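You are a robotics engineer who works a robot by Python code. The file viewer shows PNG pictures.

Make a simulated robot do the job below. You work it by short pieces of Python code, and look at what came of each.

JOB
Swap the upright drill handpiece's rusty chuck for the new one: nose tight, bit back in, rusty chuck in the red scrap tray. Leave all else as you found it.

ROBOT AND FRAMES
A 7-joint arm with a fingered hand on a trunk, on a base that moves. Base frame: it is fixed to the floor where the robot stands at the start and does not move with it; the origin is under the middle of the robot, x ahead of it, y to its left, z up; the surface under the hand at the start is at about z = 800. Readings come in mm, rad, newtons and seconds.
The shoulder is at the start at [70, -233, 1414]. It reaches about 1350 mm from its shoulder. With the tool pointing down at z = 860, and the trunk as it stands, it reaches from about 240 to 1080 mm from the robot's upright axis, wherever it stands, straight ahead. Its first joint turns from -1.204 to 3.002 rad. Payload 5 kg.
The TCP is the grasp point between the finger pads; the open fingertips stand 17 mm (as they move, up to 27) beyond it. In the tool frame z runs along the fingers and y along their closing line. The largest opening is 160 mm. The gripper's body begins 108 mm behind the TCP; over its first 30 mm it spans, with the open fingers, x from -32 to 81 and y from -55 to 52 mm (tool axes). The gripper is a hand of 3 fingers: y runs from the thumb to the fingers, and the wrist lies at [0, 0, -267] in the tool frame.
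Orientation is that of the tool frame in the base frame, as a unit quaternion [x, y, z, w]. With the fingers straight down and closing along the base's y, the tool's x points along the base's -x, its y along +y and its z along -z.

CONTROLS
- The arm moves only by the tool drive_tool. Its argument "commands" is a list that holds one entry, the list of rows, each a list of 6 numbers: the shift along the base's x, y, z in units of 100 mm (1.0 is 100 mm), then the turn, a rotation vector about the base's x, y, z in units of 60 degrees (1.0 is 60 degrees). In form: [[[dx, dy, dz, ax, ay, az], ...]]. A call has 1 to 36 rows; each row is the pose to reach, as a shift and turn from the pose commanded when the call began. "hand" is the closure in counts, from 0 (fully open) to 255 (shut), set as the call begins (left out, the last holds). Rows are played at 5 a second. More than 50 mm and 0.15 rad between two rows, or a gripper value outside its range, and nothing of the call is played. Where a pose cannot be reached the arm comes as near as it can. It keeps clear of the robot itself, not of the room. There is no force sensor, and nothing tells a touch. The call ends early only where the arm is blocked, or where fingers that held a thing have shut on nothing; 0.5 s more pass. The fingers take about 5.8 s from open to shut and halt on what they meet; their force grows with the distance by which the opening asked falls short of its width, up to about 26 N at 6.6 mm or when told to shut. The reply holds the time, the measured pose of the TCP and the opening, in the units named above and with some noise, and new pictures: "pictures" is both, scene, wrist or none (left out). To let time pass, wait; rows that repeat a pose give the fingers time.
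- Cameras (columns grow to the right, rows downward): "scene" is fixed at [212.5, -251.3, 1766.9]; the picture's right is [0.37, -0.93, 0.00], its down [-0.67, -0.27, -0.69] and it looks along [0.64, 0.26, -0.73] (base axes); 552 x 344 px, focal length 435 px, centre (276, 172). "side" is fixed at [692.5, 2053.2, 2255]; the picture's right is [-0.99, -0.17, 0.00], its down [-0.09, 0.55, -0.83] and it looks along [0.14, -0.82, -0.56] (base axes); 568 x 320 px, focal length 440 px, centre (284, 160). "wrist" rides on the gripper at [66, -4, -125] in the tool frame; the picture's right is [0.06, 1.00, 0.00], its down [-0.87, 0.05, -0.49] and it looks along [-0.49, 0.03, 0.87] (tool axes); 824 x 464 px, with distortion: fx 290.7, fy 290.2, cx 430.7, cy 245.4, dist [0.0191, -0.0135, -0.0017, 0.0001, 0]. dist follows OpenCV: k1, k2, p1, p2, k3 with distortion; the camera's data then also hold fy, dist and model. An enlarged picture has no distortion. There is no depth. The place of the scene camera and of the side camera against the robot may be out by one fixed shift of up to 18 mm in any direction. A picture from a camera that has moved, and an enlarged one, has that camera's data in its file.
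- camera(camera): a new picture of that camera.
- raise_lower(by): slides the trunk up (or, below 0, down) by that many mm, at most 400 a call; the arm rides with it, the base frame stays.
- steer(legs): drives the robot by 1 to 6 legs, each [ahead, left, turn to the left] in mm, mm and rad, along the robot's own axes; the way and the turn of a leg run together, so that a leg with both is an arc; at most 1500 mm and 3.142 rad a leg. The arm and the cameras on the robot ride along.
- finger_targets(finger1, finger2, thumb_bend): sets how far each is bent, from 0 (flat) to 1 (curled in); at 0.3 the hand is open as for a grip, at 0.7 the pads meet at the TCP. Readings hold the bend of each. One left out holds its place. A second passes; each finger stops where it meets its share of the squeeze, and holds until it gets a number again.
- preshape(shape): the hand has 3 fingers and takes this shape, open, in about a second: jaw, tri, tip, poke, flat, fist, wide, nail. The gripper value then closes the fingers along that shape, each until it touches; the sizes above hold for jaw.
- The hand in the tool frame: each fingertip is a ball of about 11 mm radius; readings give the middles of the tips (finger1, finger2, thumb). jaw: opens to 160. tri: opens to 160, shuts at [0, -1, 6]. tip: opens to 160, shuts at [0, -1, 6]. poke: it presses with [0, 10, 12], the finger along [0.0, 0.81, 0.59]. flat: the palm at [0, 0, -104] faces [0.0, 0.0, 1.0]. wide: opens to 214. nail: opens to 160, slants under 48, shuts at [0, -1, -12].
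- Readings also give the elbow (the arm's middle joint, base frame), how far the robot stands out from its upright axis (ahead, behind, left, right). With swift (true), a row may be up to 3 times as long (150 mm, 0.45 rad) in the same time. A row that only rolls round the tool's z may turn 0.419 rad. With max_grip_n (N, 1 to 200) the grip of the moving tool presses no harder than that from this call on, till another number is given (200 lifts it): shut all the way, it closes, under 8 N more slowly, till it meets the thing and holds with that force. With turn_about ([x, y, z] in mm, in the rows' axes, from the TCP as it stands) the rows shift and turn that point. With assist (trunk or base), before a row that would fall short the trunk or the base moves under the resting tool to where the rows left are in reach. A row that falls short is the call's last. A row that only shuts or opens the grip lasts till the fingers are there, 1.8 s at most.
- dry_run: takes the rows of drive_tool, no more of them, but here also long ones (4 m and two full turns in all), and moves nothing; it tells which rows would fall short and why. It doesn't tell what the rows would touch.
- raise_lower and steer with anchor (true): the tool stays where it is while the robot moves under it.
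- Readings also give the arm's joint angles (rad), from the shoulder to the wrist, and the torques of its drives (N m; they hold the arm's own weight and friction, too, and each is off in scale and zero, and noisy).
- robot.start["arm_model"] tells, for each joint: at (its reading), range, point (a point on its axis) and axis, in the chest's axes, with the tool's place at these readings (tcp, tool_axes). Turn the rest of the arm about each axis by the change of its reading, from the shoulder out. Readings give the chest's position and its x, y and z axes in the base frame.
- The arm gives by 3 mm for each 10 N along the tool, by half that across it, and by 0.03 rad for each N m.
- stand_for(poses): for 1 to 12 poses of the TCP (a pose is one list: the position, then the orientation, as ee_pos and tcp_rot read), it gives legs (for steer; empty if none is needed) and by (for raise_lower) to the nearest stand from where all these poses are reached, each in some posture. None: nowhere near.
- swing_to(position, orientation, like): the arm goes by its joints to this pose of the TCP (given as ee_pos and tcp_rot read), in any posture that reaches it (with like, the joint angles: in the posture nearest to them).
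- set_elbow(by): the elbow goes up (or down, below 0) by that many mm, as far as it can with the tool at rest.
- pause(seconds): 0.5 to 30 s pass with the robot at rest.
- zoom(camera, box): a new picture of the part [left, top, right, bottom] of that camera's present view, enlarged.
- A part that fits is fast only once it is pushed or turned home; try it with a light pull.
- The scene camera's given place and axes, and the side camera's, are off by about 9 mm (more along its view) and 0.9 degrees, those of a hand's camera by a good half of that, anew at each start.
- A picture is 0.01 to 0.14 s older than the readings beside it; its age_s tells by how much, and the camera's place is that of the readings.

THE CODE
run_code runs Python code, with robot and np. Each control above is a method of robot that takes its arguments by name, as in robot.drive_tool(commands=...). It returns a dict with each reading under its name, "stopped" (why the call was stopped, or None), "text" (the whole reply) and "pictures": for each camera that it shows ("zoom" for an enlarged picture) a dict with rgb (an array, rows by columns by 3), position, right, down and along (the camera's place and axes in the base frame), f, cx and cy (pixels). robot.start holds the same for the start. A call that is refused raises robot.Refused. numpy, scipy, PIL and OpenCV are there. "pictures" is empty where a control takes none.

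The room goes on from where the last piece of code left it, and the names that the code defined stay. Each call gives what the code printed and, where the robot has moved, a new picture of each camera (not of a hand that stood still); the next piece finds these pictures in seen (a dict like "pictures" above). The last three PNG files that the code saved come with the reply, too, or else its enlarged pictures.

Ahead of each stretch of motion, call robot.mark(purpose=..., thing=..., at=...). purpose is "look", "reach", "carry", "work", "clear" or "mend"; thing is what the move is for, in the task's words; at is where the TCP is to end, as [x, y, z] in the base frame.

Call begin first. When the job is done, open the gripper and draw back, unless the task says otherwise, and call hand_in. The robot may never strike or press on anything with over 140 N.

Request:
begin()

```text
The code runs in /workdir/runs/start0.
time_s: 0.0
ee_pos: [630.5, -451.9, 1090.0]
tcp_rot: [0.0, 1.0, -0.001, 0.0]
grip_width: 159.8
shape: jaw
bend: [0.3, 0.3, 0.3]
fingertips: [[14.9, 90.3, 7.1], [-14.5, 89.1, 7.0], [0.4, -92.3, 4.8]]
joint angles: [-0.661, 2.271, 0.354, 2.091, -0.941, 0.257, 0.96]
joint torques: [35.53, 24.71, 14.72, -3.94, -0.09, 0.19, -0.07]
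elbow: [324.9, -653.2, 1687.0]
trunk travel left (down, up): [-804.0, 136.0]
robot x, y, heading: [0.7, -2.8, 0.003]
stands out: [689.0, 280.0, 280.0, 765.0]
chest position: [5.9, -6.9, 1412.9]
chest axes: [[1.0, 0.0, -0.0035], [0.0, 1.0, 0.0051], [0.0035, -0.0051, 1.0]]
at 0 s; pictures: scene, wrist, side
```

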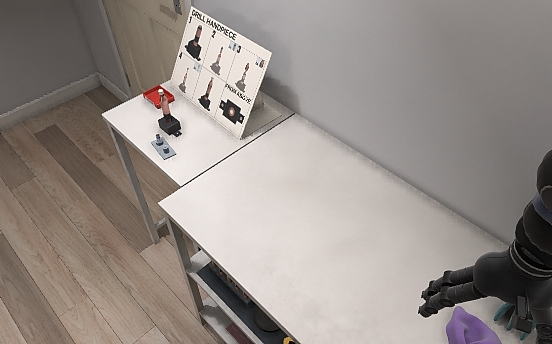

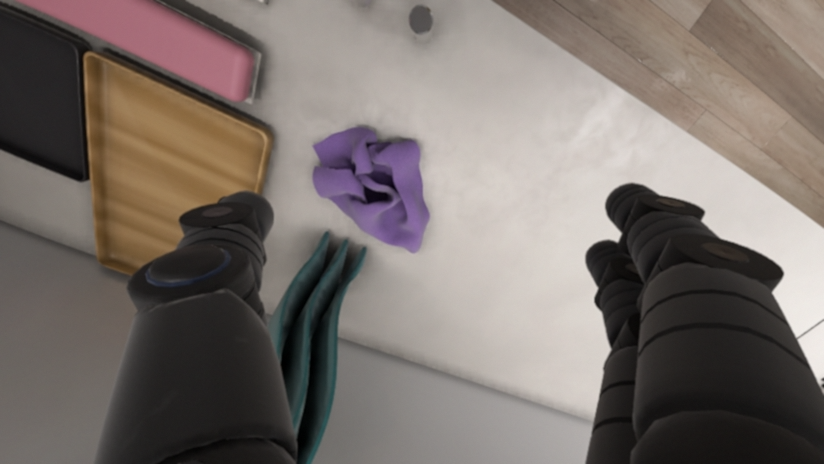

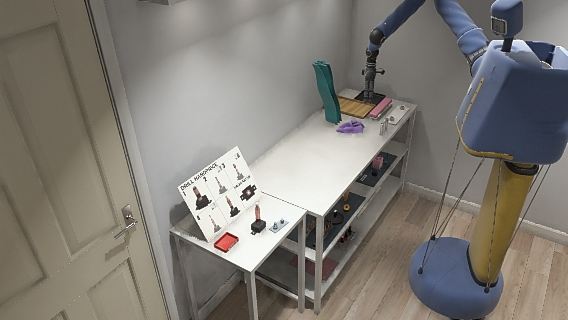

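```python
from PIL import Image
import json
def save(p,name,scale=1):
    im=Image.fromarray(p['rgb'])
    if scale!=1: im=im.resize((int(im.width*scale),int(im.height*scale)),Image.LANCZOS)
    im.save(name)
r=robot.zoom(camera='scene',box=[160,0,290,140]); z1=r['pictures']['zoom']; print(r['text']); print({k:v for k,v in z1.items() if k!='rgb'}, z1['rgb'].shape)
save(z1,'a.png')
r=robot.zoom(camera='scene',box=[125,80,205,165]); z2=r['pictures']['zoom']; save(z2,'b.png')
r=robot.zoom(camera='side',box=[205,190,300,260]); z3=r['pictures']['zoom']; save(z3,'c.png')
print(robot.start.keys()); print(robot.start['arm_model'])
```

```text
2.46 times; it has an f, cx and cy of its own
{'position': array([ 212.5, -251.3, 1766.9]), 'right': array([ 0.3716, -0.9284,  0.    ]), 'down': array([-0.6745, -0.27  , -0.6871]), 'along': array([ 0.6379,  0.2553, -0.7266]), 'f': 1068.3, 'cx': 401.3, 'cy': 422.6, 'age_s': 0.063} (344, 552, 3)
dict_keys(['stopped', 'text', 'time_s', 'ee_pos', 'tcp_rot', 'grip_width', 'shape', 'bend', 'fingertips', 'joint angles', 'joint torques', 'elbow', 'trunk travel left (down, up)', 'robot x, y, heading', 'stands out', 'chest position', 'chest axes', 'pictures', 'arm_model'])
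{'at': [-0.66165, 2.2712, 0.3536, 2.09021, -0.93986, 0.25744, 0.9608], 'range': [[-1.15192, 2.96706], [-0.40143, 2.56563], [-2.56563, 2.56563], [0.03491, 2.51327], [-1.46608, 1.46608], [-2.00713, 2.00713], [-3.00197, 3.00197]], 'point': [[65.0, -138.1, 1.5], [65.0, -226.0, 1.9], [131.4, -354.4, 88.5], [320.5, -645.6, 276.7], [600.3, -424.5, 43.9], [620.5, -439.1, -46.9], [620.8, -439.6, -101.9]], 'axis': [[0.0, -1.0, 0.0051], [-0.7911, 0.0031, 0.6116], [0.3942, -0.762, 0.5138], [0.1647, 0.6086, 0.7762], [0.791, -0.5517, 0.2646], [0.573, 0.8195, -0.0042], [0.0062, -0.0095, -0.9999]], 'slides': [False, False, False, False, False, False, False], 'tcp': [622.1, -441.6, -313.6], 'tool_axes': [[-1.0, 0.0002, -0.0062], [0.0002, 1.0, -0.0095], [0.0062, -0.0095, -0.9999]]}
at 0 s; pictures: a.png, b.png, c.png
```

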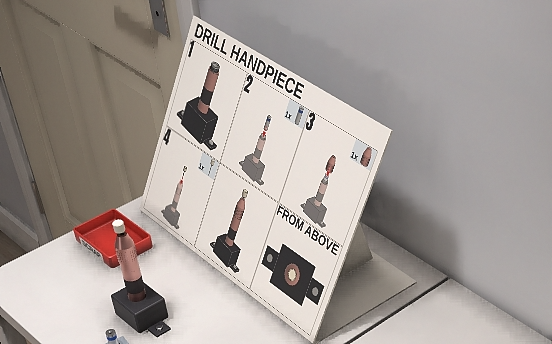

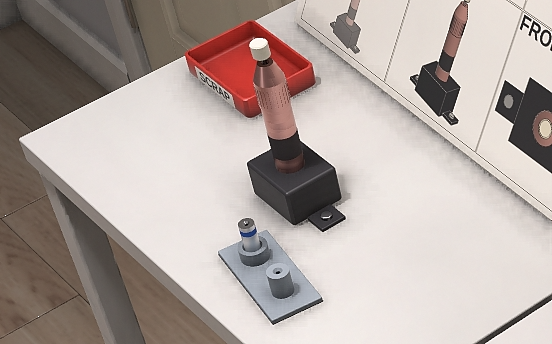

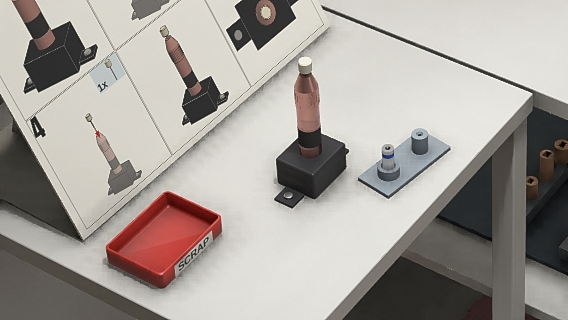

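```python
r=robot.zoom(camera='scene',box=[178,15,240,80]); z=r['pictures']['zoom']; print(r['text']); save(z,'a.png',2)
r=robot.zoom(camera='scene',box=[215,45,275,102]); z=r['pictures']['zoom']; print(r['text']); save(z,'b.png',2)
r=robot.zoom(camera='scene',box=[165,55,250,125]); z=r['pictures']['zoom']; print(r['text']); save(z,'c.png',2)
```

```text
5.29 times; it has an f, cx and cy of its own
6.03 times; it has an f, cx and cy of its own
4.91 times; it has an f, cx and cy of its own
at 0 s; pictures: a.png, b.png, c.png
```

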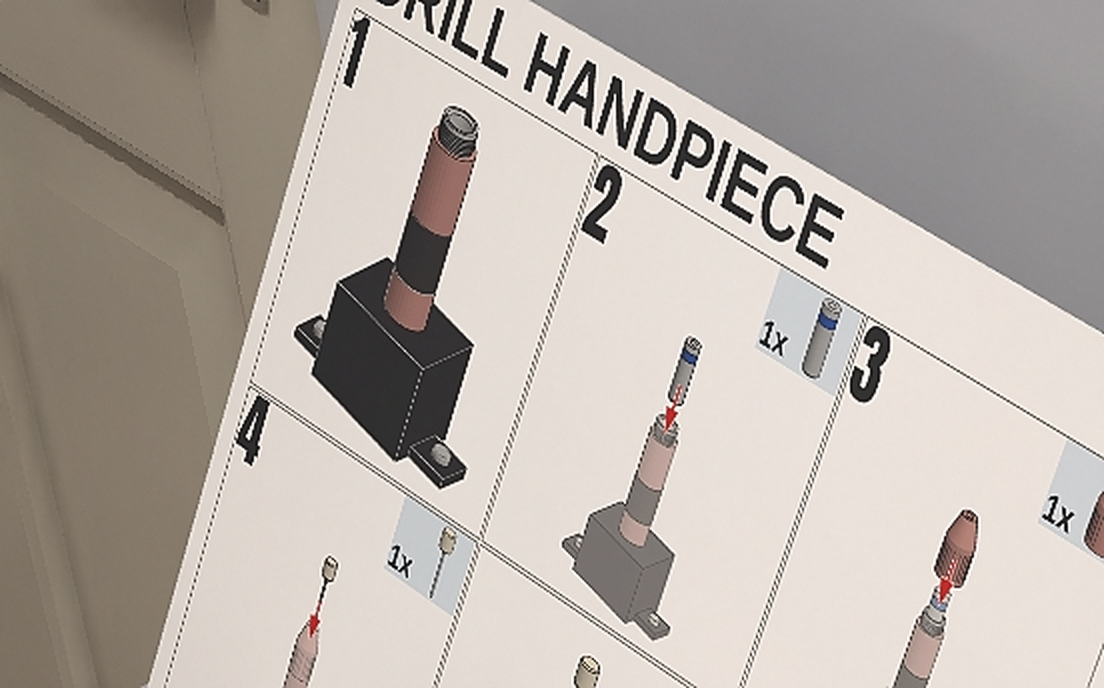

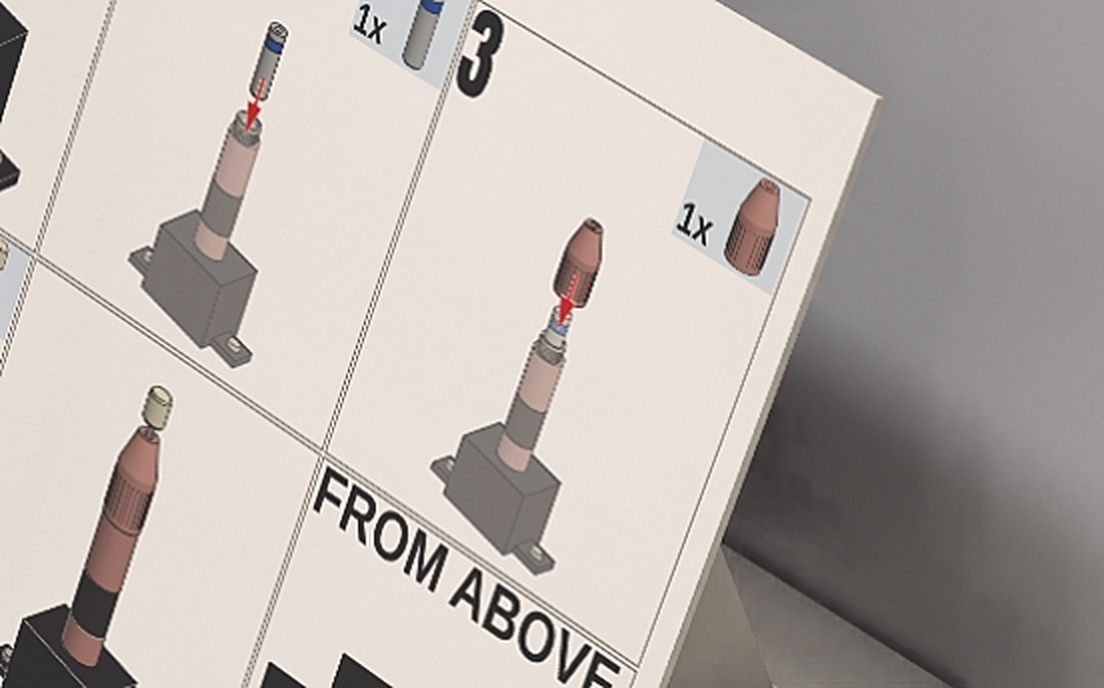

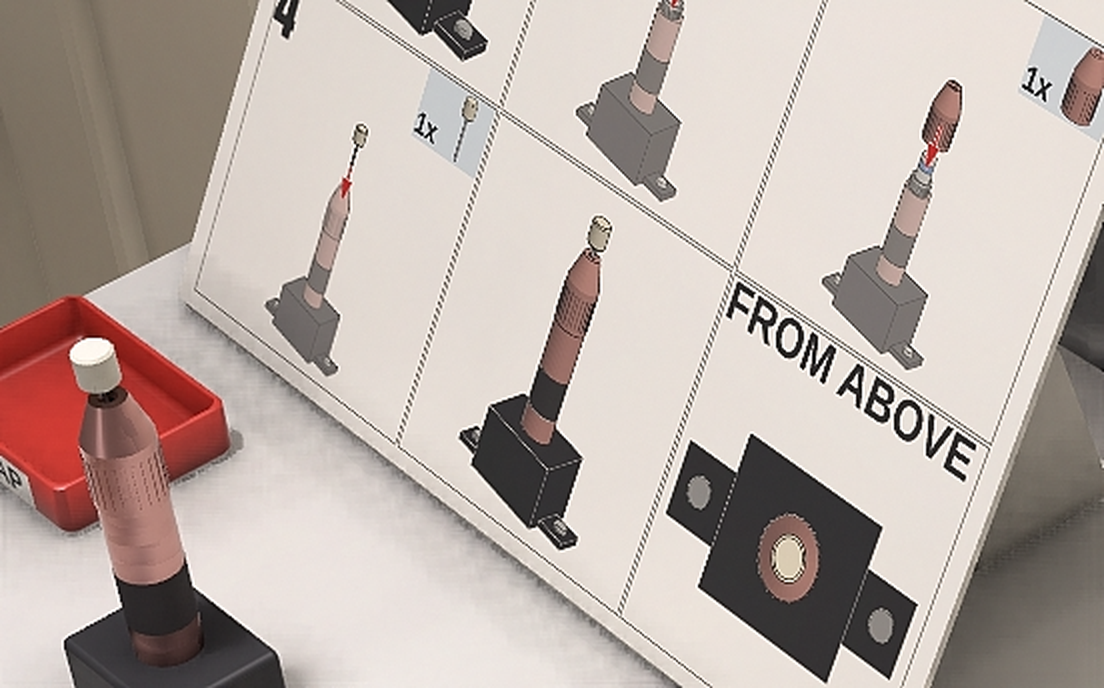

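```python
r=robot.zoom(camera='side',box=[175,160,235,213]); z=r['pictures']['zoom']; print(r['text']); save(z,'a.png',2)
r=robot.zoom(camera='side',box=[205,145,265,198]); z=r['pictures']['zoom']; print(r['text']); save(z,'b.png',2)
r=robot.zoom(camera='side',box=[240,195,295,245]); z4=r['pictures']['zoom']; print(r['text']); save(z4,'c.png',2)
```

```text
6.04 times; it has an f, cx and cy of its own
6.04 times; it has an f, cx and cy of its own
6.40 times; it has an f, cx and cy of its own
at 0 s; pictures: a.png, b.png, c.png
```

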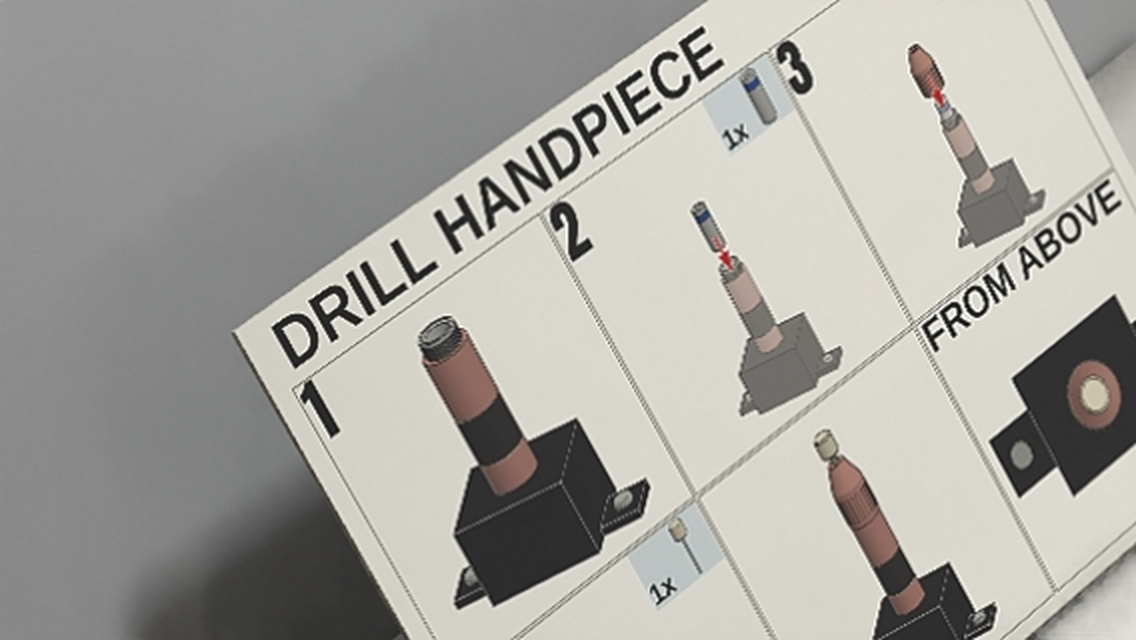

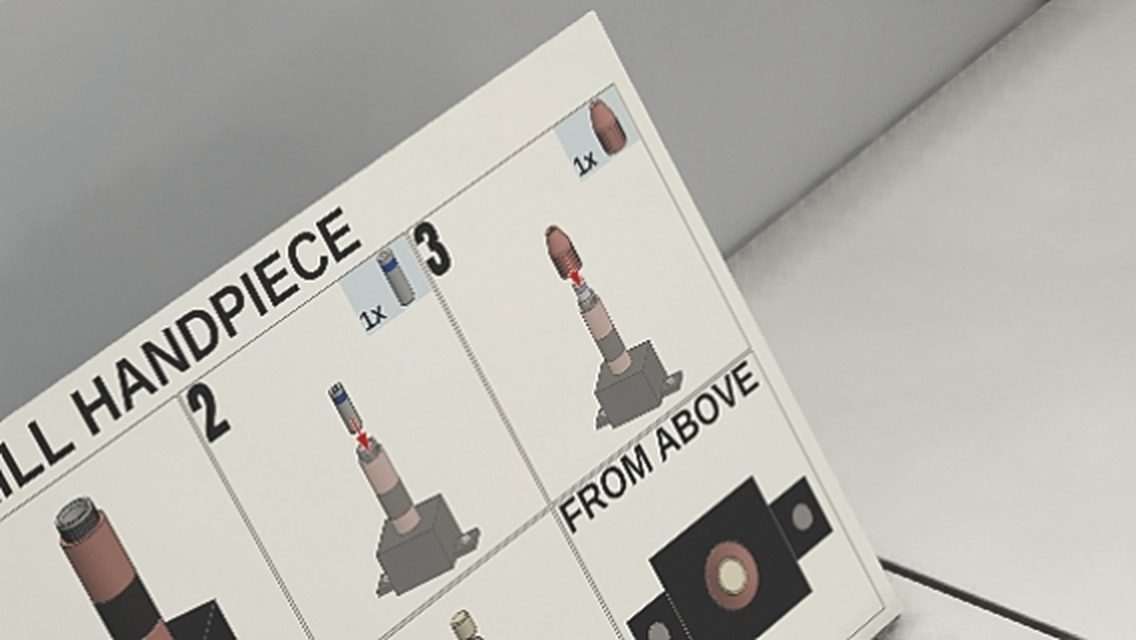

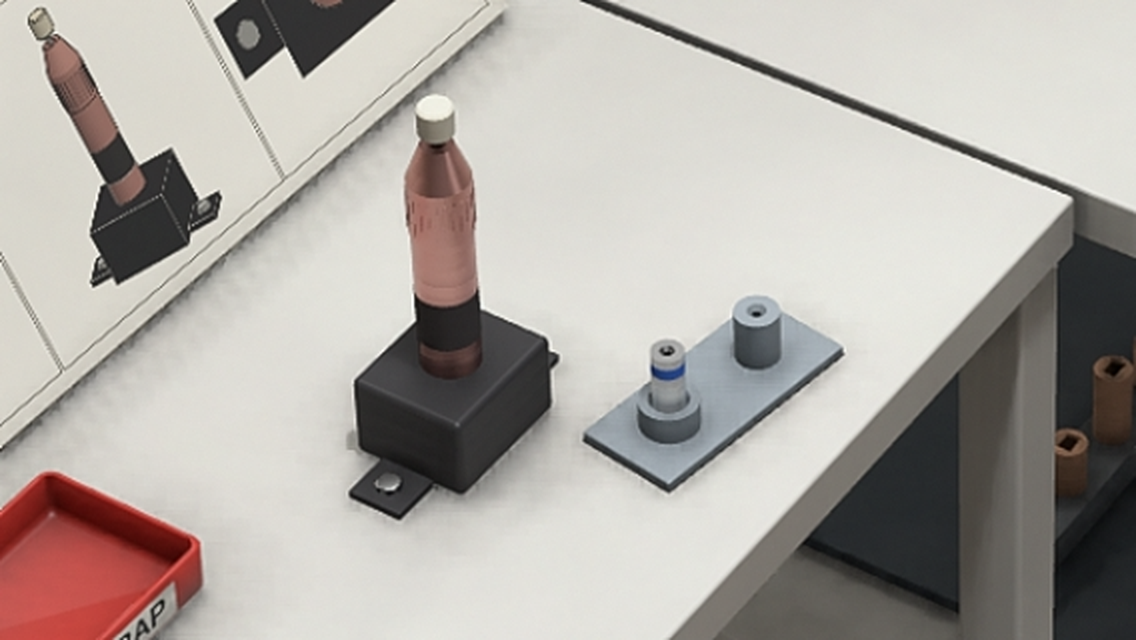

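```python
import cv2
from scipy.spatial.transform import Rotation as Rot
def ray(p,u,v):
    if 'dist' in p and p.get('dist') is not None:
        K=np.array([[p['f'],0,p['cx']],[0,p.get('fy',p['f']),p['cy']],[0,0,1]])
        x,y=cv2.undistortPoints(np.array([[[u,v]]],float),K,np.array(p['dist'],float))[0,0]
    else:
        x=(u-p['cx'])/p['f']; y=(v-p['cy'])/p['f']
    d=np.array(p['along'])+x*np.array(p['right'])+y*np.array(p['down'])
    return np.array(p['position'],float), d/np.linalg.norm(d)
def tri(*rays):
    A=np.zeros((3,3));b=np.zeros(3)
    for o,d in rays:
        M=np.eye(3)-np.outer(d,d);A+=M;b+=M@o
    X=np.linalg.solve(A,b)
    return X,[float(np.linalg.norm(np.cross(X-o,d))) for o,d in rays]
def onz(r,z):
    o,d=r; return o+d*(z-o[2])/d[2]
def proj(p,X):
    d=np.array(X,float)-np.array(p['position']); z=d@p['along']; x=d@p['right']/z; y=d@p['down']/z
    if p.get('dist') is not None:
        k1,k2,p1,p2,k3=p['dist']; r2=x*x+y*y; s=1+k1*r2+k2*r2*r2+k3*r2**3
        x,y=x*s+2*p1*x*y+p2*(r2+2*x*x), y*s+p1*(r2+2*y*y)+2*p2*x*y
    return np.array([p['cx']+p['f']*x,p['cy']+p.get('fy',p['f'])*y])
np.set_printoptions(precision=2,suppress=True,linewidth=160)
pts={'bit top':((259,44),(435/2,104/2)),'chuck top':((246,222),(667/2,350/2)),'post top':((278,270),(757/2,310/2)),
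'plate c1':((273.5,323),(843/2,352/2)),'plate c2':((218,254),(669/2,488/2))}
for k,(a,b) in pts.items(): print(k,tri(ray(z2,*a),ray(z4,*b)))
S=robot.start['pictures']
for k,(a,b) in {'tbl corner far':((102,114),(250,271)),'tbl near':((180,187),(306,210)),'big tbl':((159,203),(323,215))}.items(): print(k,tri(ray(S['scene'],*a),ray(S['side'],*b)))
for k,(a,b) in {'tray1':((185,54),(163,273)),'tray2':((251,20),(107,247)),'tray3':((313,64),(167,191)),'tray4':((247,102),(221,214))}.items(): print(k,tri(ray(z2,*a),ray(z3,*b)))
for k,(a,b) in {'card tl':((192,6),(177,187)),'card tr':((272,53),(237,146)),'card br':((241,139),(263,196)),'card bl':((170,81),(209,243))}.items(): print(k,tri(ray(S['scene'],*a),ray(S['side'],*b)))
print({k:v for k,v in S['wrist'].items() if k!='rgb'})
print(onz(ray(S['side'],416,106),800), onz(ray(S['scene'],296,343),800),onz(ray(S['scene'],296,114),800),onz(ray(S['scene'],505,247),800))
```

```text
bit top (array([1093.17,  493.88,  954.47]), [16.097213471241925, 16.097213471241652])
chuck top (array([1013.33,  484.13,  839.76]), [19.177863666283766, 19.177863666283827])
post top (array([986.55, 441.68, 826.55]), [19.334419656607576, 19.33441965660753])
plate c1 (array([955.14, 432.17, 801.29]), [19.701533853959013, 19.701533853959024])
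plate c2 (array([1007.52,  516.1 ,  799.8 ]), [19.3652498707311, 19.36524987073125])
tbl corner far (array([1075.78,  761.7 ,  792.85]), [20.004827751885436, 20.00482775188536])
tbl near (array([880.01, 329.04, 801.87]), [15.02798394109676, 15.027983941096613])
big tbl (array([796.61, 352.67, 804.31]), [21.24165309744301, 21.2416530974431])
tray1 (array([1205.69,  674.66,  815.47]), [19.708646924604086, 19.708646924604253])
tray2 (array([1271.43,  647.84,  815.13]), [19.858393276883454, 19.858393276883668])
tray3 (array([1233.4 ,  560.01,  816.64]), [19.914014271877683, 19.914014271877615])
tray4 (array([1168.16,  585.7 ,  816.31]), [18.35946464854267, 18.359464648542684])
card tl (array([1442.77,  562.24, 1057.34]), [14.872880111415997, 14.872880111416496])
card tr (array([1259.21,  187.58, 1063.47]), [13.38070252226548, 13.380702522265688])
card br (array([1123.93,  248.27,  805.53]), [21.260966002823853, 21.260966002823835])
card bl (array([1306.75,  628.88,  806.24]), [28.065873569353297, 28.065873569353087])
{'position': array([ 563.3, -455.8, 1215.5]), 'right': array([-0.06,  1.  , -0.  ]), 'down': array([0.87, 0.05, 0.49]), 'along': array([ 0.49,  0.03, -0.87]), 'f': 290.7, 'cx': 430.7, 'cy': 245.4, 'fy': 290.2, 'dist': array([ 0.02, -0.01, -0.  ,  0.  ,  0.  ]), 'model': 'radial', 'age_s': 0.028}
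[ 219.95 -953.98  800.  ] [ 590.52 -148.09  800.  ] [1346.94  127.29  800.  ] [1033.12 -571.92  800.  ]
at 0 s; pictures: none, as the robot has not moved
```

```python
r=robot.zoom(camera='wrist',box=[560,160,800,340]); save(r['pictures']['zoom'],'a.png'); print({k:v for k,v in r['pictures']['zoom'].items() if k!='rgb'})
r=robot.zoom(camera='scene',box=[405,245,552,344]); save(r['pictures']['zoom'],'b.png',2)
r=robot.zoom(camera='side',box=[305,20,425,140]); save(r['pictures']['zoom'],'c.png',2)
np.set_printoptions(precision=4); print({k:v for k,v in S['wrist'].items() if k!='rgb'}); np.set_printoptions(precision=2)
print(onz(ray(S['side'],333,121),800))
print(r.keys())
q=[0,1,0,0]
print(robot.stand_for(poses=[[1093,494,950]+q,[1013,484,835]+q,[986,441,850]+q,[1220,617,860]+q])['text'])
```

```text
{'position': array([ 563.3, -455.8, 1215.5]), 'right': array([-0.06,  1.  , -0.  ]), 'down': array([0.87, 0.05, 0.49]), 'along': array([ 0.49,  0.03, -0.87]), 'f': 735.5, 'cx': -222.1, 'cy': 215.6, 'age_s': 0.028}
{'position': array([ 563.3, -455.8, 1215.5]), 'right': array([-0.0627,  0.9981, -0.0006]), 'down': array([0.869 , 0.0549, 0.4917]), 'along': array([ 0.4907,  0.0303, -0.8708]), 'f': 290.7, 'cx': 430.7, 'cy': 245.4, 'fy': 290.2, 'dist': array([ 0.0191, -0.0135, -0.0017,  0.0001,  0.    ]), 'model': 'radial', 'age_s': 0.028}
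[ 800.71 -626.02  800.  ]
dict_keys(['stopped', 'text', '2.67 times; it has an f, cx and cy of its own', 'pictures'])
legs: [[450.0, 450.0, 0.0]]
by: 0.0
at 0 s; pictures: scene, wrist, side, a.png, b.png, c.png
```

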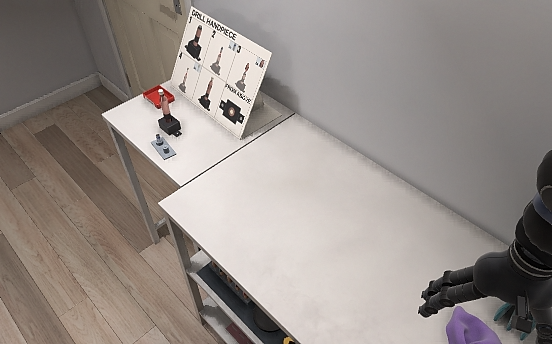

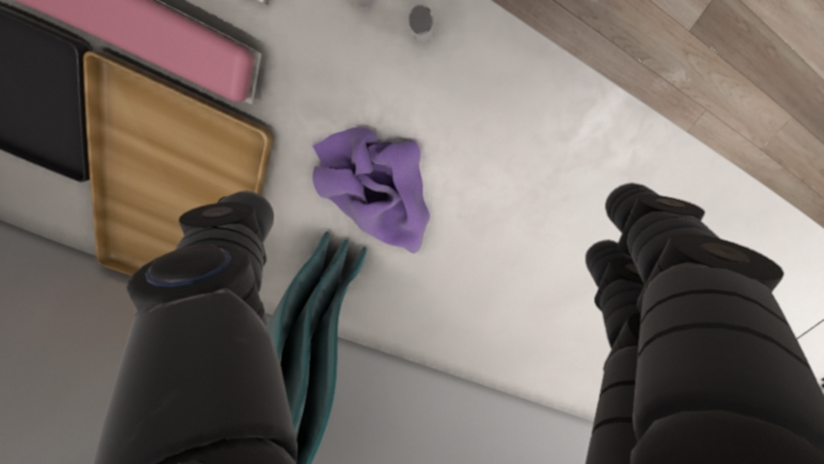

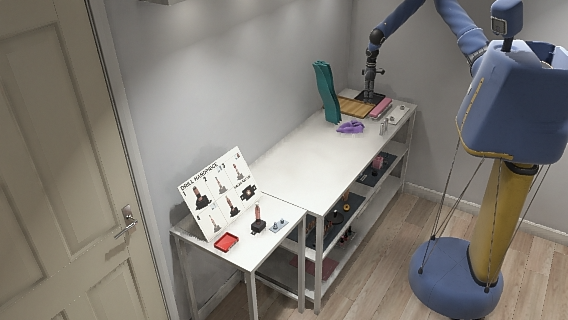

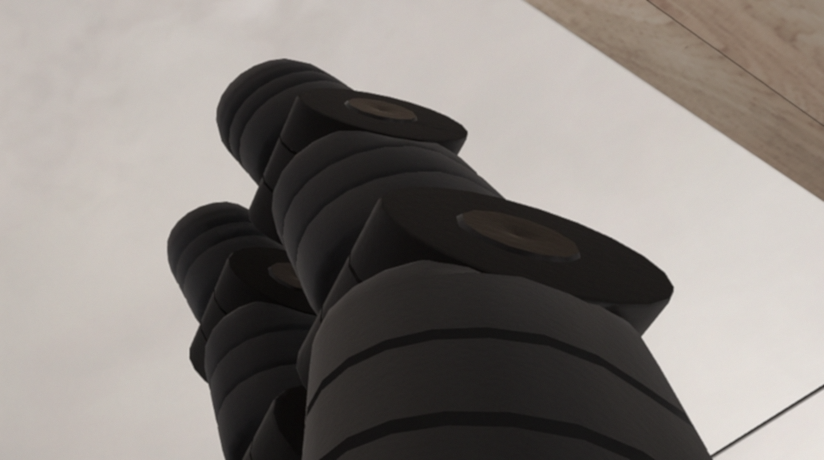

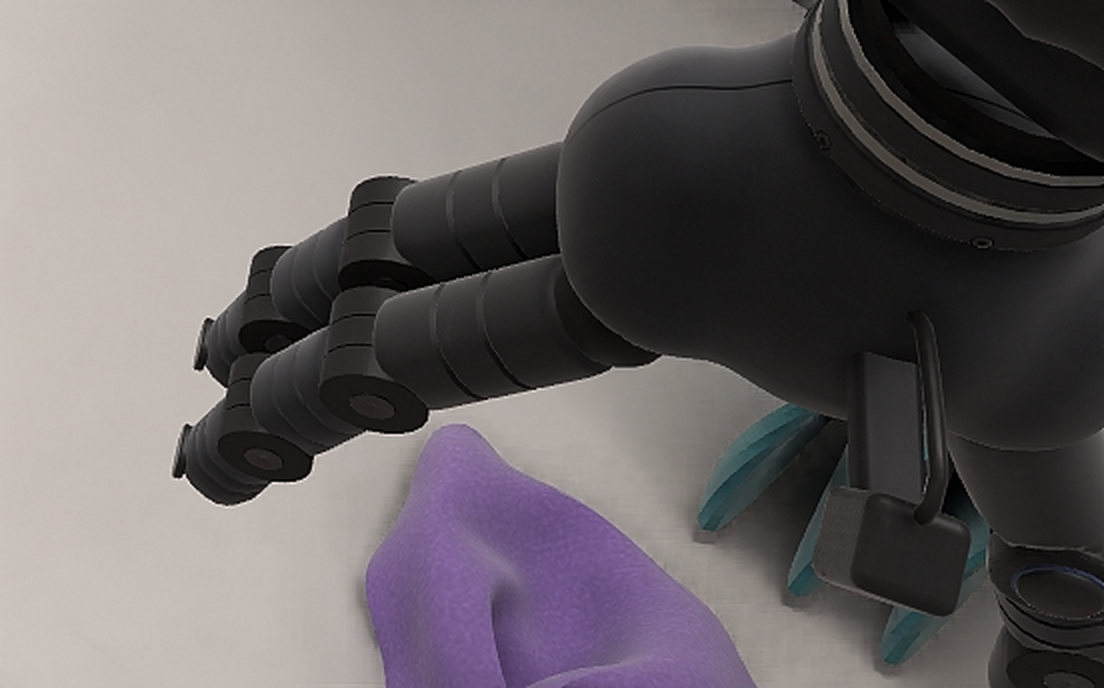

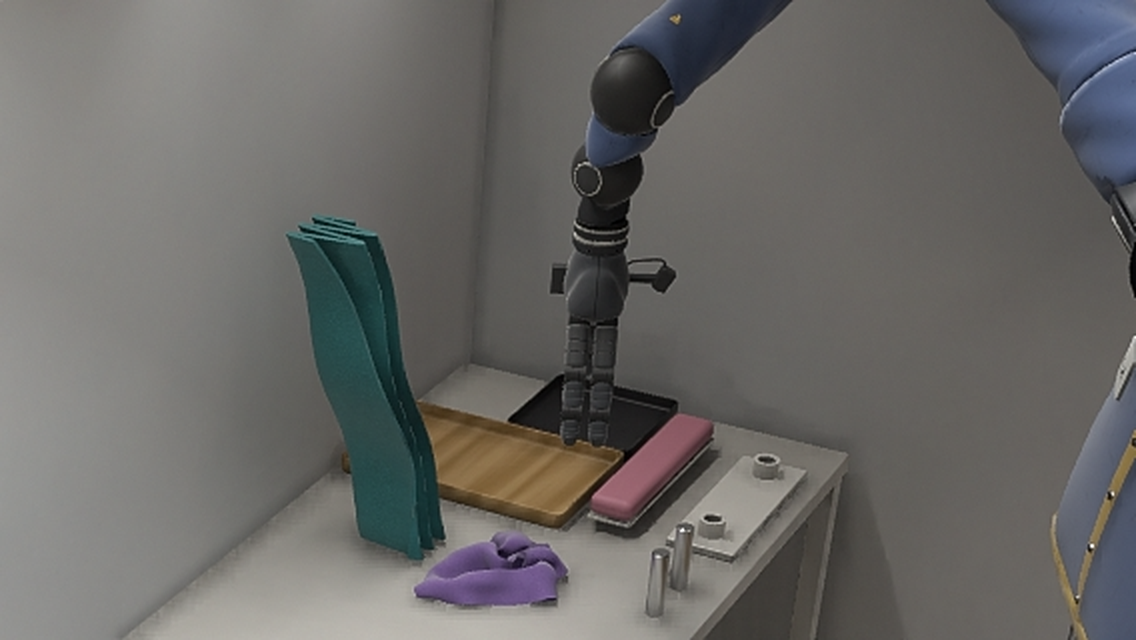

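```python
robot.mark(purpose='reach',thing='bit in the drill handpiece',at=[943,175,1090])
r=robot.steer(legs=[[315,625,0]]); print(r['text'])
```

```text
time_s: 3.9
ee_pos: [944.0, 174.5, 1089.9]
tcp_rot: [-0.002, 1.0, 0.001, 0.0]
grip_width: 159.9
shape: jaw
bend: [0.3, 0.3, 0.3]
fingertips: [[15.3, 90.0, 6.4], [-15.1, 90.0, 5.9], [0.4, -92.3, 4.8]]
joint angles: [-0.66, 2.269, 0.351, 2.089, -0.941, 0.258, 0.958]
joint torques: [35.23, 25.94, 15.28, -3.87, 0.04, 0.25, -0.06]
elbow: [641.8, -25.0, 1684.3]
trunk travel left (down, up): [-804.0, 136.0]
robot x, y, heading: [315.4, 626.3, 0.009]
stands out: [688.0, 280.0, 280.0, 767.0]
chest position: [318.8, 618.0, 1414.2]
chest axes: [[1.0, 0.0051, -0.0029], [-0.0051, 1.0, 0.0058], [0.0029, -0.0057, 1.0]]
at 4 s; pictures: scene, wrist, side
```

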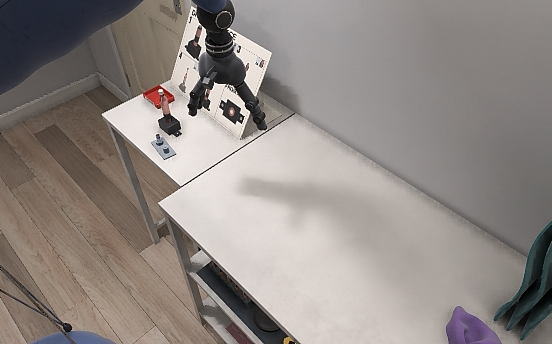

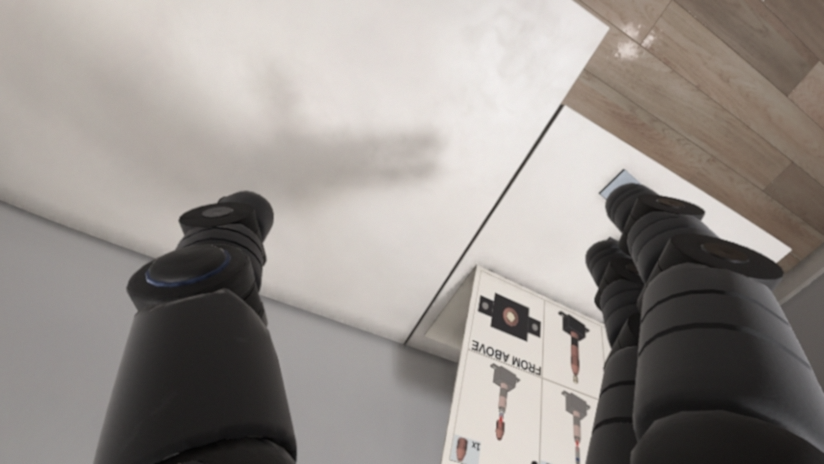

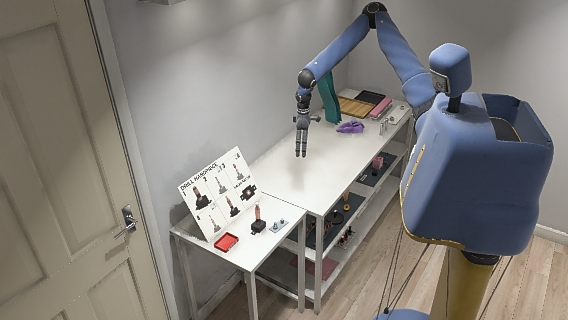

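```python
R0=Rot.from_quat([0,1,0,0])
def Ryaw(y): return Rot.from_rotvec([0,0,y])*R0
cmd={'p':np.array(r['ee_pos'],float),'R':Rot.from_quat(r['tcp_rot'])}
log=[]
def show(r):
    Rm=Rot.from_quat(r['tcp_rot']); M=Rm.as_matrix()
    print('t',r['time_s'],'stop',r['stopped'],'ee',r['ee_pos'],'cmd',cmd['p'],'yaw %.3f'%np.arctan2(-M[0,1],M[1,1]),'zaxis %.3f %.3f'%(M[0,2],M[1,2]),'w',r['grip_width'])
    print('  tips',np.array(r['fingertips']).tolist(),'q',np.array(r['joint angles']).tolist(),'tau',np.array(r['joint torques']).tolist())
def play(poses,quiet=False,**kw):
    rows=[list((np.array(p)-cmd['p'])/100)+list((R*cmd['R'].inv()).as_rotvec()/(np.pi/3)) for p,R in poses]
    r=robot.drive_tool(commands=[[[float(x) for x in w] for w in rows]],**kw)
    cmd['p']=np.array(poses[-1][0],float); cmd['R']=poses[-1][1]
    log.append((cmd['p'].copy(),cmd['R'],{k:v for k,v in r.items() if k!='pictures'}))
    if not quiet: show(r)
    if r['stopped']: print(r['text'])
    return r
def seg(p0,Ra,p1,Rb,v=30,w=0.11,n=None):
    p0=np.array(p0,float);p1=np.array(p1,float); rv=(Rb*Ra.inv()).as_rotvec()
    if n is None: n=max(1,int(np.ceil(max(np.linalg.norm(p1-p0)/v,np.linalg.norm(rv)/w))))
    out=[]
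    for i in range(1,n+1):
        s=i/n; s=0.5*s+0.5*(3*s*s-2*s**3)
        out.append((p0+s*(p1-p0),Rot.from_rotvec(s*rv)*Ra))
    return out
def go(p,R=None,v=30,w=0.11,n=None,**kw):
    return play(seg(cmd['p'],cmd['R'],p,cmd['R'] if R is None else R,v,w,n),**kw)
def zoomat(cam,X,half,base=None):
    base=base or (robot.camera(camera=cam)['pictures'][cam])
    u,v=proj(base,X); H,W=base['rgb'].shape[:2]
    hw=half*W/H
    u=min(max(u,hw),W-hw); v=min(max(v,half),H-half)
    return robot.zoom(camera=cam,box=[int(round(u-hw)),int(round(v-half)),int(round(u+hw)),int(round(v+half))])['pictures']['zoom']
robot.mark(purpose='reach',thing='bit in the drill handpiece',at=[1020,455,1020])
r=go([1020,455,1020],R0,v=35); rA=r
wA=robot.camera(camera='wrist')['pictures']['wrist']
```

```text
t 6.8 stop None ee [1017.1, 447.2, 1024.9] cmd [1020.  455. 1020.] yaw 0.004 zaxis 0.000 0.000 w 159.9
  tips [[15.3, 90.0, 6.4], [-15.1, 90.0, 5.9], [0.4, -92.3, 4.8]] q [-1.155, 2.564, 0.911, 1.976, -1.054, 0.155, 1.325] tau [49.13, 6.55, 16.53, -1.96, -0.17, 0.28, -0.04]
at 7 s; pictures: scene, wrist, side
```

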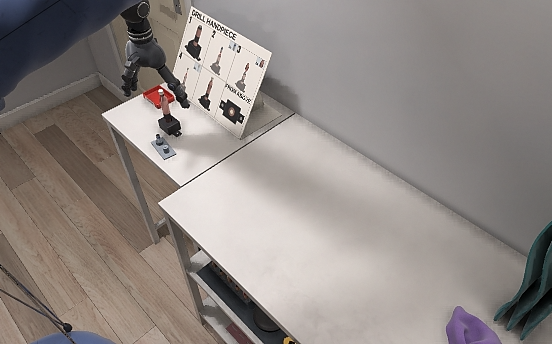

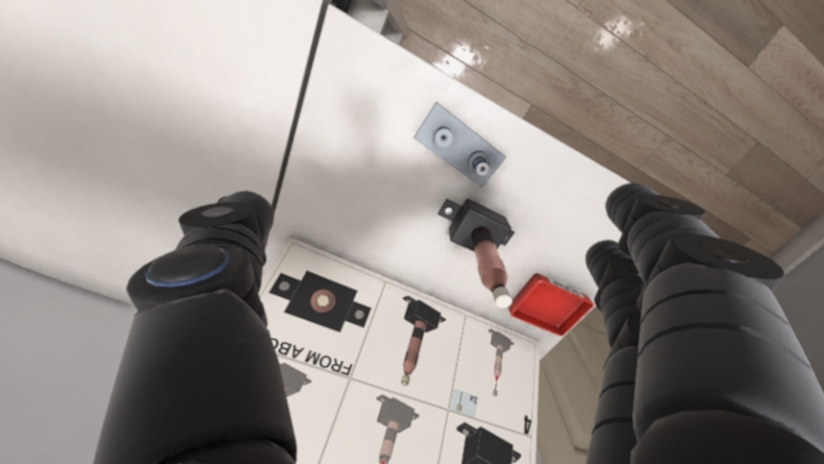

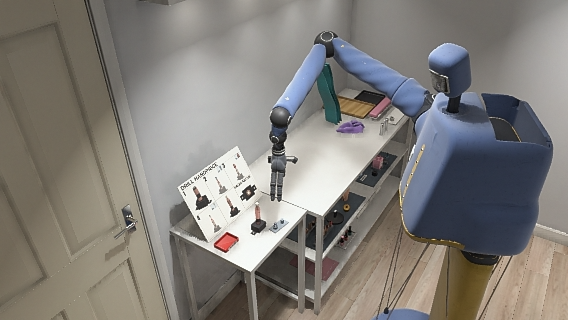

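```python
print(r['text'])
zA1=robot.zoom(camera='wrist',box=[385,102,535,187])['pictures']['zoom']; save(zA1,'a.png')
zA2=robot.zoom(camera='wrist',box=[375,192,590,313])['pictures']['zoom']; save(zA2,'b.png')
zA3=robot.zoom(camera='wrist',box=[430,245,568,323])['pictures']['zoom']
zAf=robot.zoom(camera='wrist',box=[520,170,740,294])['pictures']['zoom']
zAt=robot.zoom(camera='wrist',box=[160,170,320,260])['pictures']['zoom']; save(zAt,'c.png')
def dry(poses):
    rows=[list((np.array(p)-cmd['p'])/100)+list((R*cmd['R'].inv()).as_rotvec()/(np.pi/3)) for p,R in poses]
    return robot.dry_run(commands=[[[float(x) for x in w] for w in rows]])['text']
print(dry([([1093,494,1000],R0),([1093,494,945],R0),([1093,494,1020],R0),([986,441,1000],R0),([986,441,850],R0),([1013,484,835],R0),([1013,484,1000],R0),([1220,617,1000],R0),([1220,617,850],R0)]))
am=robot.start['arm_model']
def fk(q):
    Rr=np.eye(3);t=np.zeros(3);pts=[]
    for i in range(7):
        a=np.array(am['axis'][i]);p=np.array(am['point'][i]);pts.append(Rr@p+t)
        Ri=Rot.from_rotvec(a/np.linalg.norm(a)*(q[i]-am['at'][i])).as_matrix()
        t=Rr@(p-Ri@p)+t;Rr=Rr@Ri
    return Rr@np.array(am['tcp'])+t,Rr@np.array(am['tool_axes']).T,pts
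C=np.array(r['chest axes']).T; cp=np.array(r['chest position'])
p,M,_=fk(r['joint angles']); print(C@p+cp)
```

```text
time_s: 6.8
ee_pos: [1017.1, 447.2, 1024.9]
tcp_rot: [-0.002, 1.0, 0.0, 0.0]
grip_width: 159.9
shape: jaw
bend: [0.3, 0.3, 0.3]
fingertips: [[15.3, 90.0, 6.4], [-15.1, 90.0, 5.9], [0.4, -92.3, 4.8]]
joint angles: [-1.155, 2.564, 0.911, 1.976, -1.054, 0.155, 1.325]
joint torques: [49.13, 6.55, 16.53, -1.96, -0.17, 0.28, -0.04]
elbow: [838.6, 115.8, 1589.9]
out of reach, approached as far as the arm can: row 9 (row 9: joint 1, 2 at its end (1 is at the shoulder); short by 11.0 mm and 0.0 rad)
joints allow a turn about the tool's z of: [1.571, -4.189]
trunk travel left (down, up): [-804.0, 136.0]
robot x, y, heading: [315.2, 625.9, 0.009]
stands out: [756.0, 280.0, 280.0, 617.0]
chest position: [320.7, 620.2, 1414.4]
chest axes: [[1.0, 0.005, -0.0046], [-0.0049, 1.0, 0.0036], [0.0046, -0.0036, 1.0]]
would fall short: row 1, 2, 3, 4, 5, 6, 7, 8, 9 (row 1: joint 1, 2 at its end (1 is at the shoulder); short by 84.0 mm and 0.0 rad; another posture of the arm reaches the last pose; with assist the robot looks for a place from which the rows are in reach)
fingertips at the last pose, as now bent (base frame): [[1202.0, 700.0, 849.0], [1232.0, 700.0, 849.0], [1217.0, 518.0, 850.0]]
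[1014.67  451.45 1028.98]
at 7 s; pictures: scene, wrist, side, a.png, b.png, c.png
```

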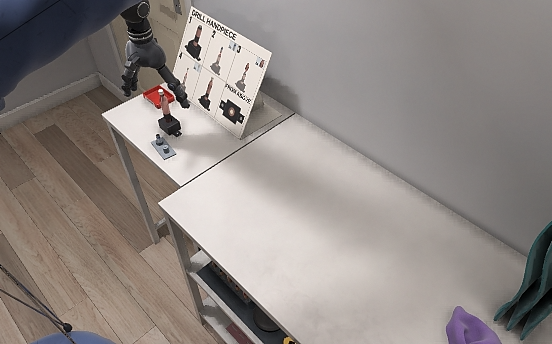

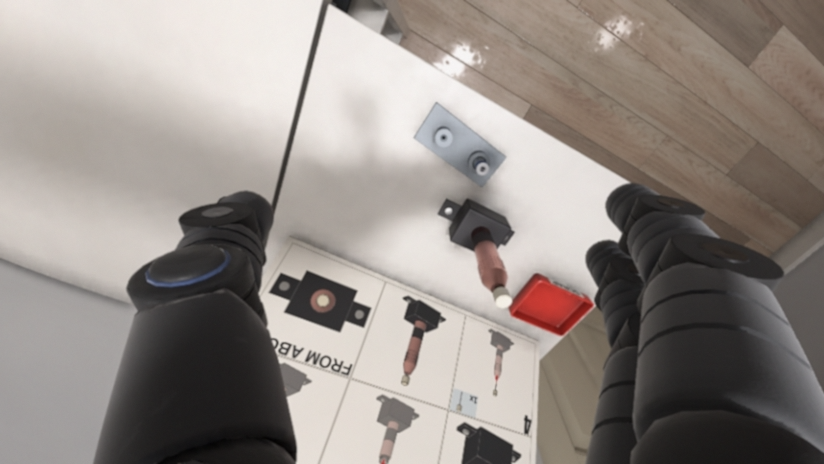

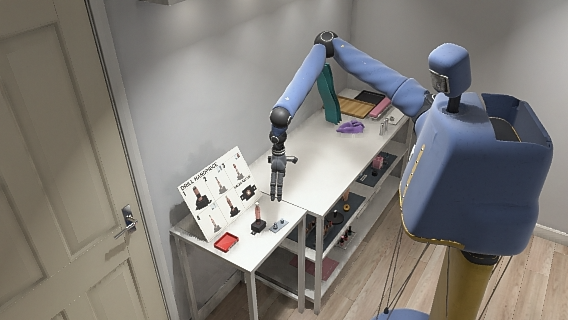

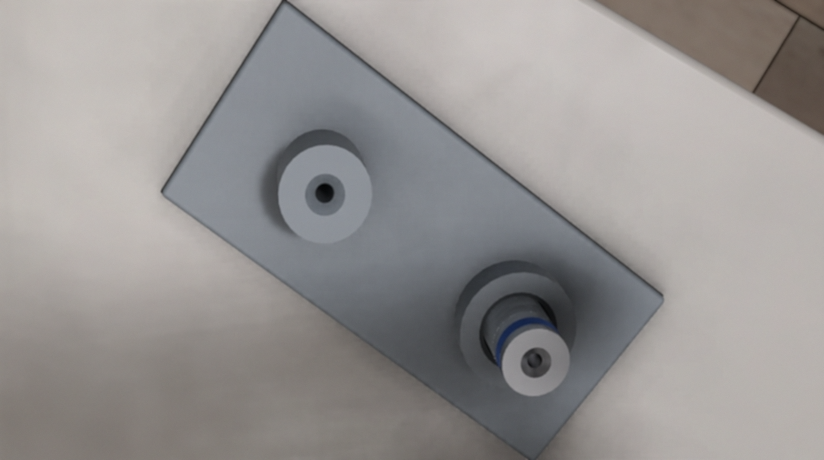

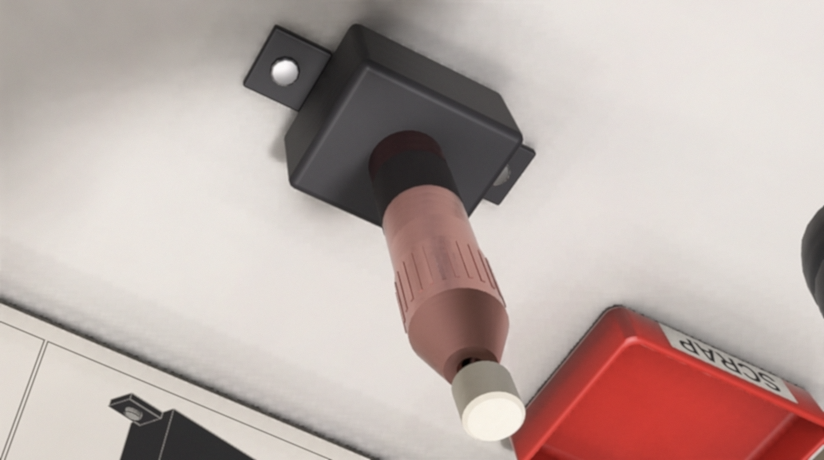

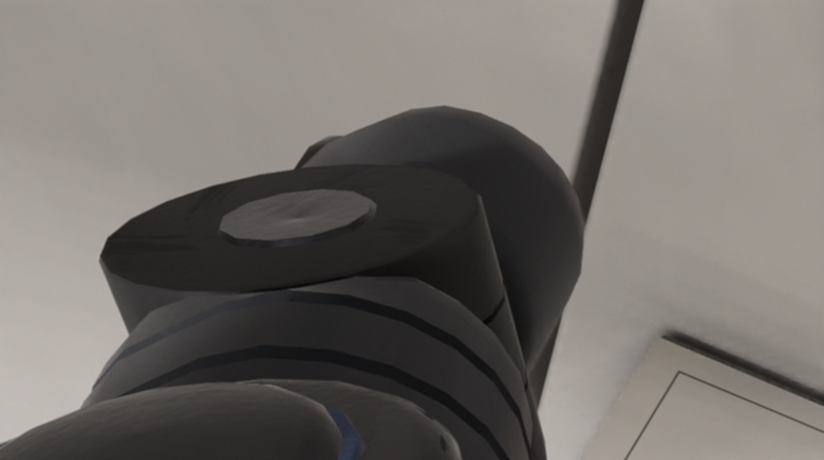

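```python
from scipy.optimize import minimize
rng=np.array(am['range'])
def best(Pw,base,q0,dz=0):
    x,y,h=base; Cz=Rot.from_rotvec([0,0,h]).as_matrix()
    P=Cz.T@(np.array(Pw)-np.array([x,y,1414+dz]))-np.array([5,-6,0]); Mt=Cz.T@R0.as_matrix()
    def eq(v):
        p,M,_=fk(v[:7]); return np.r_[(p-P)/300,Rot.from_matrix(M@Mt.T).as_rotvec()]
    s=minimize(lambda v:-v[7],np.r_[q0,0],constraints=[{'type':'eq','fun':eq},{'type':'ineq','fun':lambda v:np.r_[v[:6]-rng[:6,0]-v[7],rng[:6,1]-v[:6]-v[7]]}],method='SLSQP')
    return s.x,s.success
Ps=[[1093,494,1010],[1093,494,915],[986,441,850],[1060,400,820],[1220,617,840]]
for base in [(315,626,0.009),(315,626,0.45),(315,626,0.6),(315,626,0.8),(400,800,0.3),(420,850,0.3),(450,950,0.0)]:
    print(base)
    for P in Ps:
        x,ok=best(P,base,np.array(am['at'])); print('   ',P,x,ok)
```

```text
(315, 626, 0.009)
    [1093, 494, 1010] [-1.25  2.67  0.97  1.75 -1.07  0.2   1.25 -0.1 ] True
    [1093, 494, 915] [-1.32  2.73  0.83  1.7  -0.91  0.16  1.27 -0.17] True
    [986, 441, 850] [-1.29  2.7   0.61  1.93 -0.71 -0.01  1.36 -0.13] True
    [1060, 400, 820] [-1.32  2.73  0.54  1.73 -0.62  0.11  1.25 -0.16] True
    [1220, 617, 840] [-1.58  2.99  1.02  1.14 -1.05  0.22  1.05 -0.43] True
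(315, 626, 0.45)
    [1093, 494, 1010] [-0.85  2.26  0.38  2.01 -0.86  0.17  1.37  0.3 ] True
    [1093, 494, 915] [-0.98  2.4   0.23  1.96 -0.59  0.11  1.42  0.17] True
    [986, 441, 850] [-1.03  2.44  0.02  2.13 -0.36 -0.11  1.45  0.12] True
    [1060, 400, 820] [-1.08  2.42 -0.    1.95 -0.31  0.01  1.35  0.07] True
    [1220, 617, 840] [-1.25  2.66  0.32  1.55 -0.47  0.31  1.51 -0.1 ] True
(315, 626, 0.6)
    [1093, 494, 1010] [-0.68  2.01  0.27  2.06 -1.02  0.1   1.33  0.45] True
    [1093, 494, 915] [-0.84  2.25  0.03  2.02 -0.57  0.07  1.41  0.31] True
    [986, 441, 850] [-0.88  2.06  0.    2.17 -0.61 -0.18  1.34  0.27] True
    [1060, 400, 820] [-0.93  2.05 -0.    1.98 -0.56 -0.06  1.22  0.22] True
    [1220, 617, 840] [-1.16  2.58  0.09  1.63 -0.31  0.29  1.59 -0.01] True
(315, 626, 0.8)
    [1093, 494, 1010] [ 0.08  1.87 -0.49  2.12 -1.08  0.06  1.28  0.39] True
    [1093, 494, 915] [-0.12  1.76 -0.41  2.06 -1.01 -0.06  1.24  0.46] True
    [986, 441, 850] [ 1.69  1.78 -2.22  2.19 -1.14 -0.31  1.15  0.32] True
    [1060, 400, 820] [ 1.17  1.72 -1.82  2.   -0.95 -0.19  1.01  0.51] True
    [1220, 617, 840] [-1.04  2.3  -0.01  1.71 -0.38  0.22  1.51  0.11] True
(400, 800, 0.3)
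    [1093, 494, 1010] [-0.76  2.07  0.35  2.12 -1.    0.08  1.14  0.4 ] True
    [1093, 494, 915] [-0.89  2.3   0.11  2.07 -0.58  0.03  1.2   0.27] True
    [986, 441, 850] [-0.92  2.13  0.    2.18 -0.56 -0.19  1.09  0.24] True
    [1060, 400, 820] [-1.    2.19 -0.    1.99 -0.46 -0.05  1.02  0.15] True
    [1220, 617, 840] [-1.18  2.6   0.25  1.74 -0.44  0.19  1.37 -0.03] True
(420, 850, 0.3)
    [1093, 494, 1010] [-0.64  1.94  0.28  2.13 -1.08  0.05  1.04  0.38] True
    [1093, 494, 915] [-0.81  2.22  0.01  2.08 -0.59  0.02  1.11  0.35] True
    [986, 441, 850] [-0.8   1.68  0.18  2.16 -1.   -0.26  0.87  0.35] True
    [1060, 400, 820] [-0.9   1.99 -0.    1.98 -0.6  -0.07  0.87  0.25] True
    [1220, 617, 840] [-1.14  2.56  0.16  1.79 -0.39  0.16  1.33  0.01] True
(450, 950, 0.0)
    [1093, 494, 1010] [-0.85  2.27  0.38  2.01 -0.86  0.17  0.93  0.3 ] True
    [1093, 494, 915] [-0.98  2.4   0.24  1.96 -0.59  0.11  0.97  0.17] True
    [986, 441, 850] [-1.    2.36 -0.    2.06 -0.39 -0.05  0.9   0.16] True
    [1060, 400, 820] [-1.1   2.44 -0.01  1.85 -0.29  0.09  0.9   0.06] True
    [1220, 617, 840] [-1.25  2.66  0.41  1.68 -0.55  0.2   1.13 -0.1 ] True
at 7 s; pictures: none, as the robot has not moved
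```

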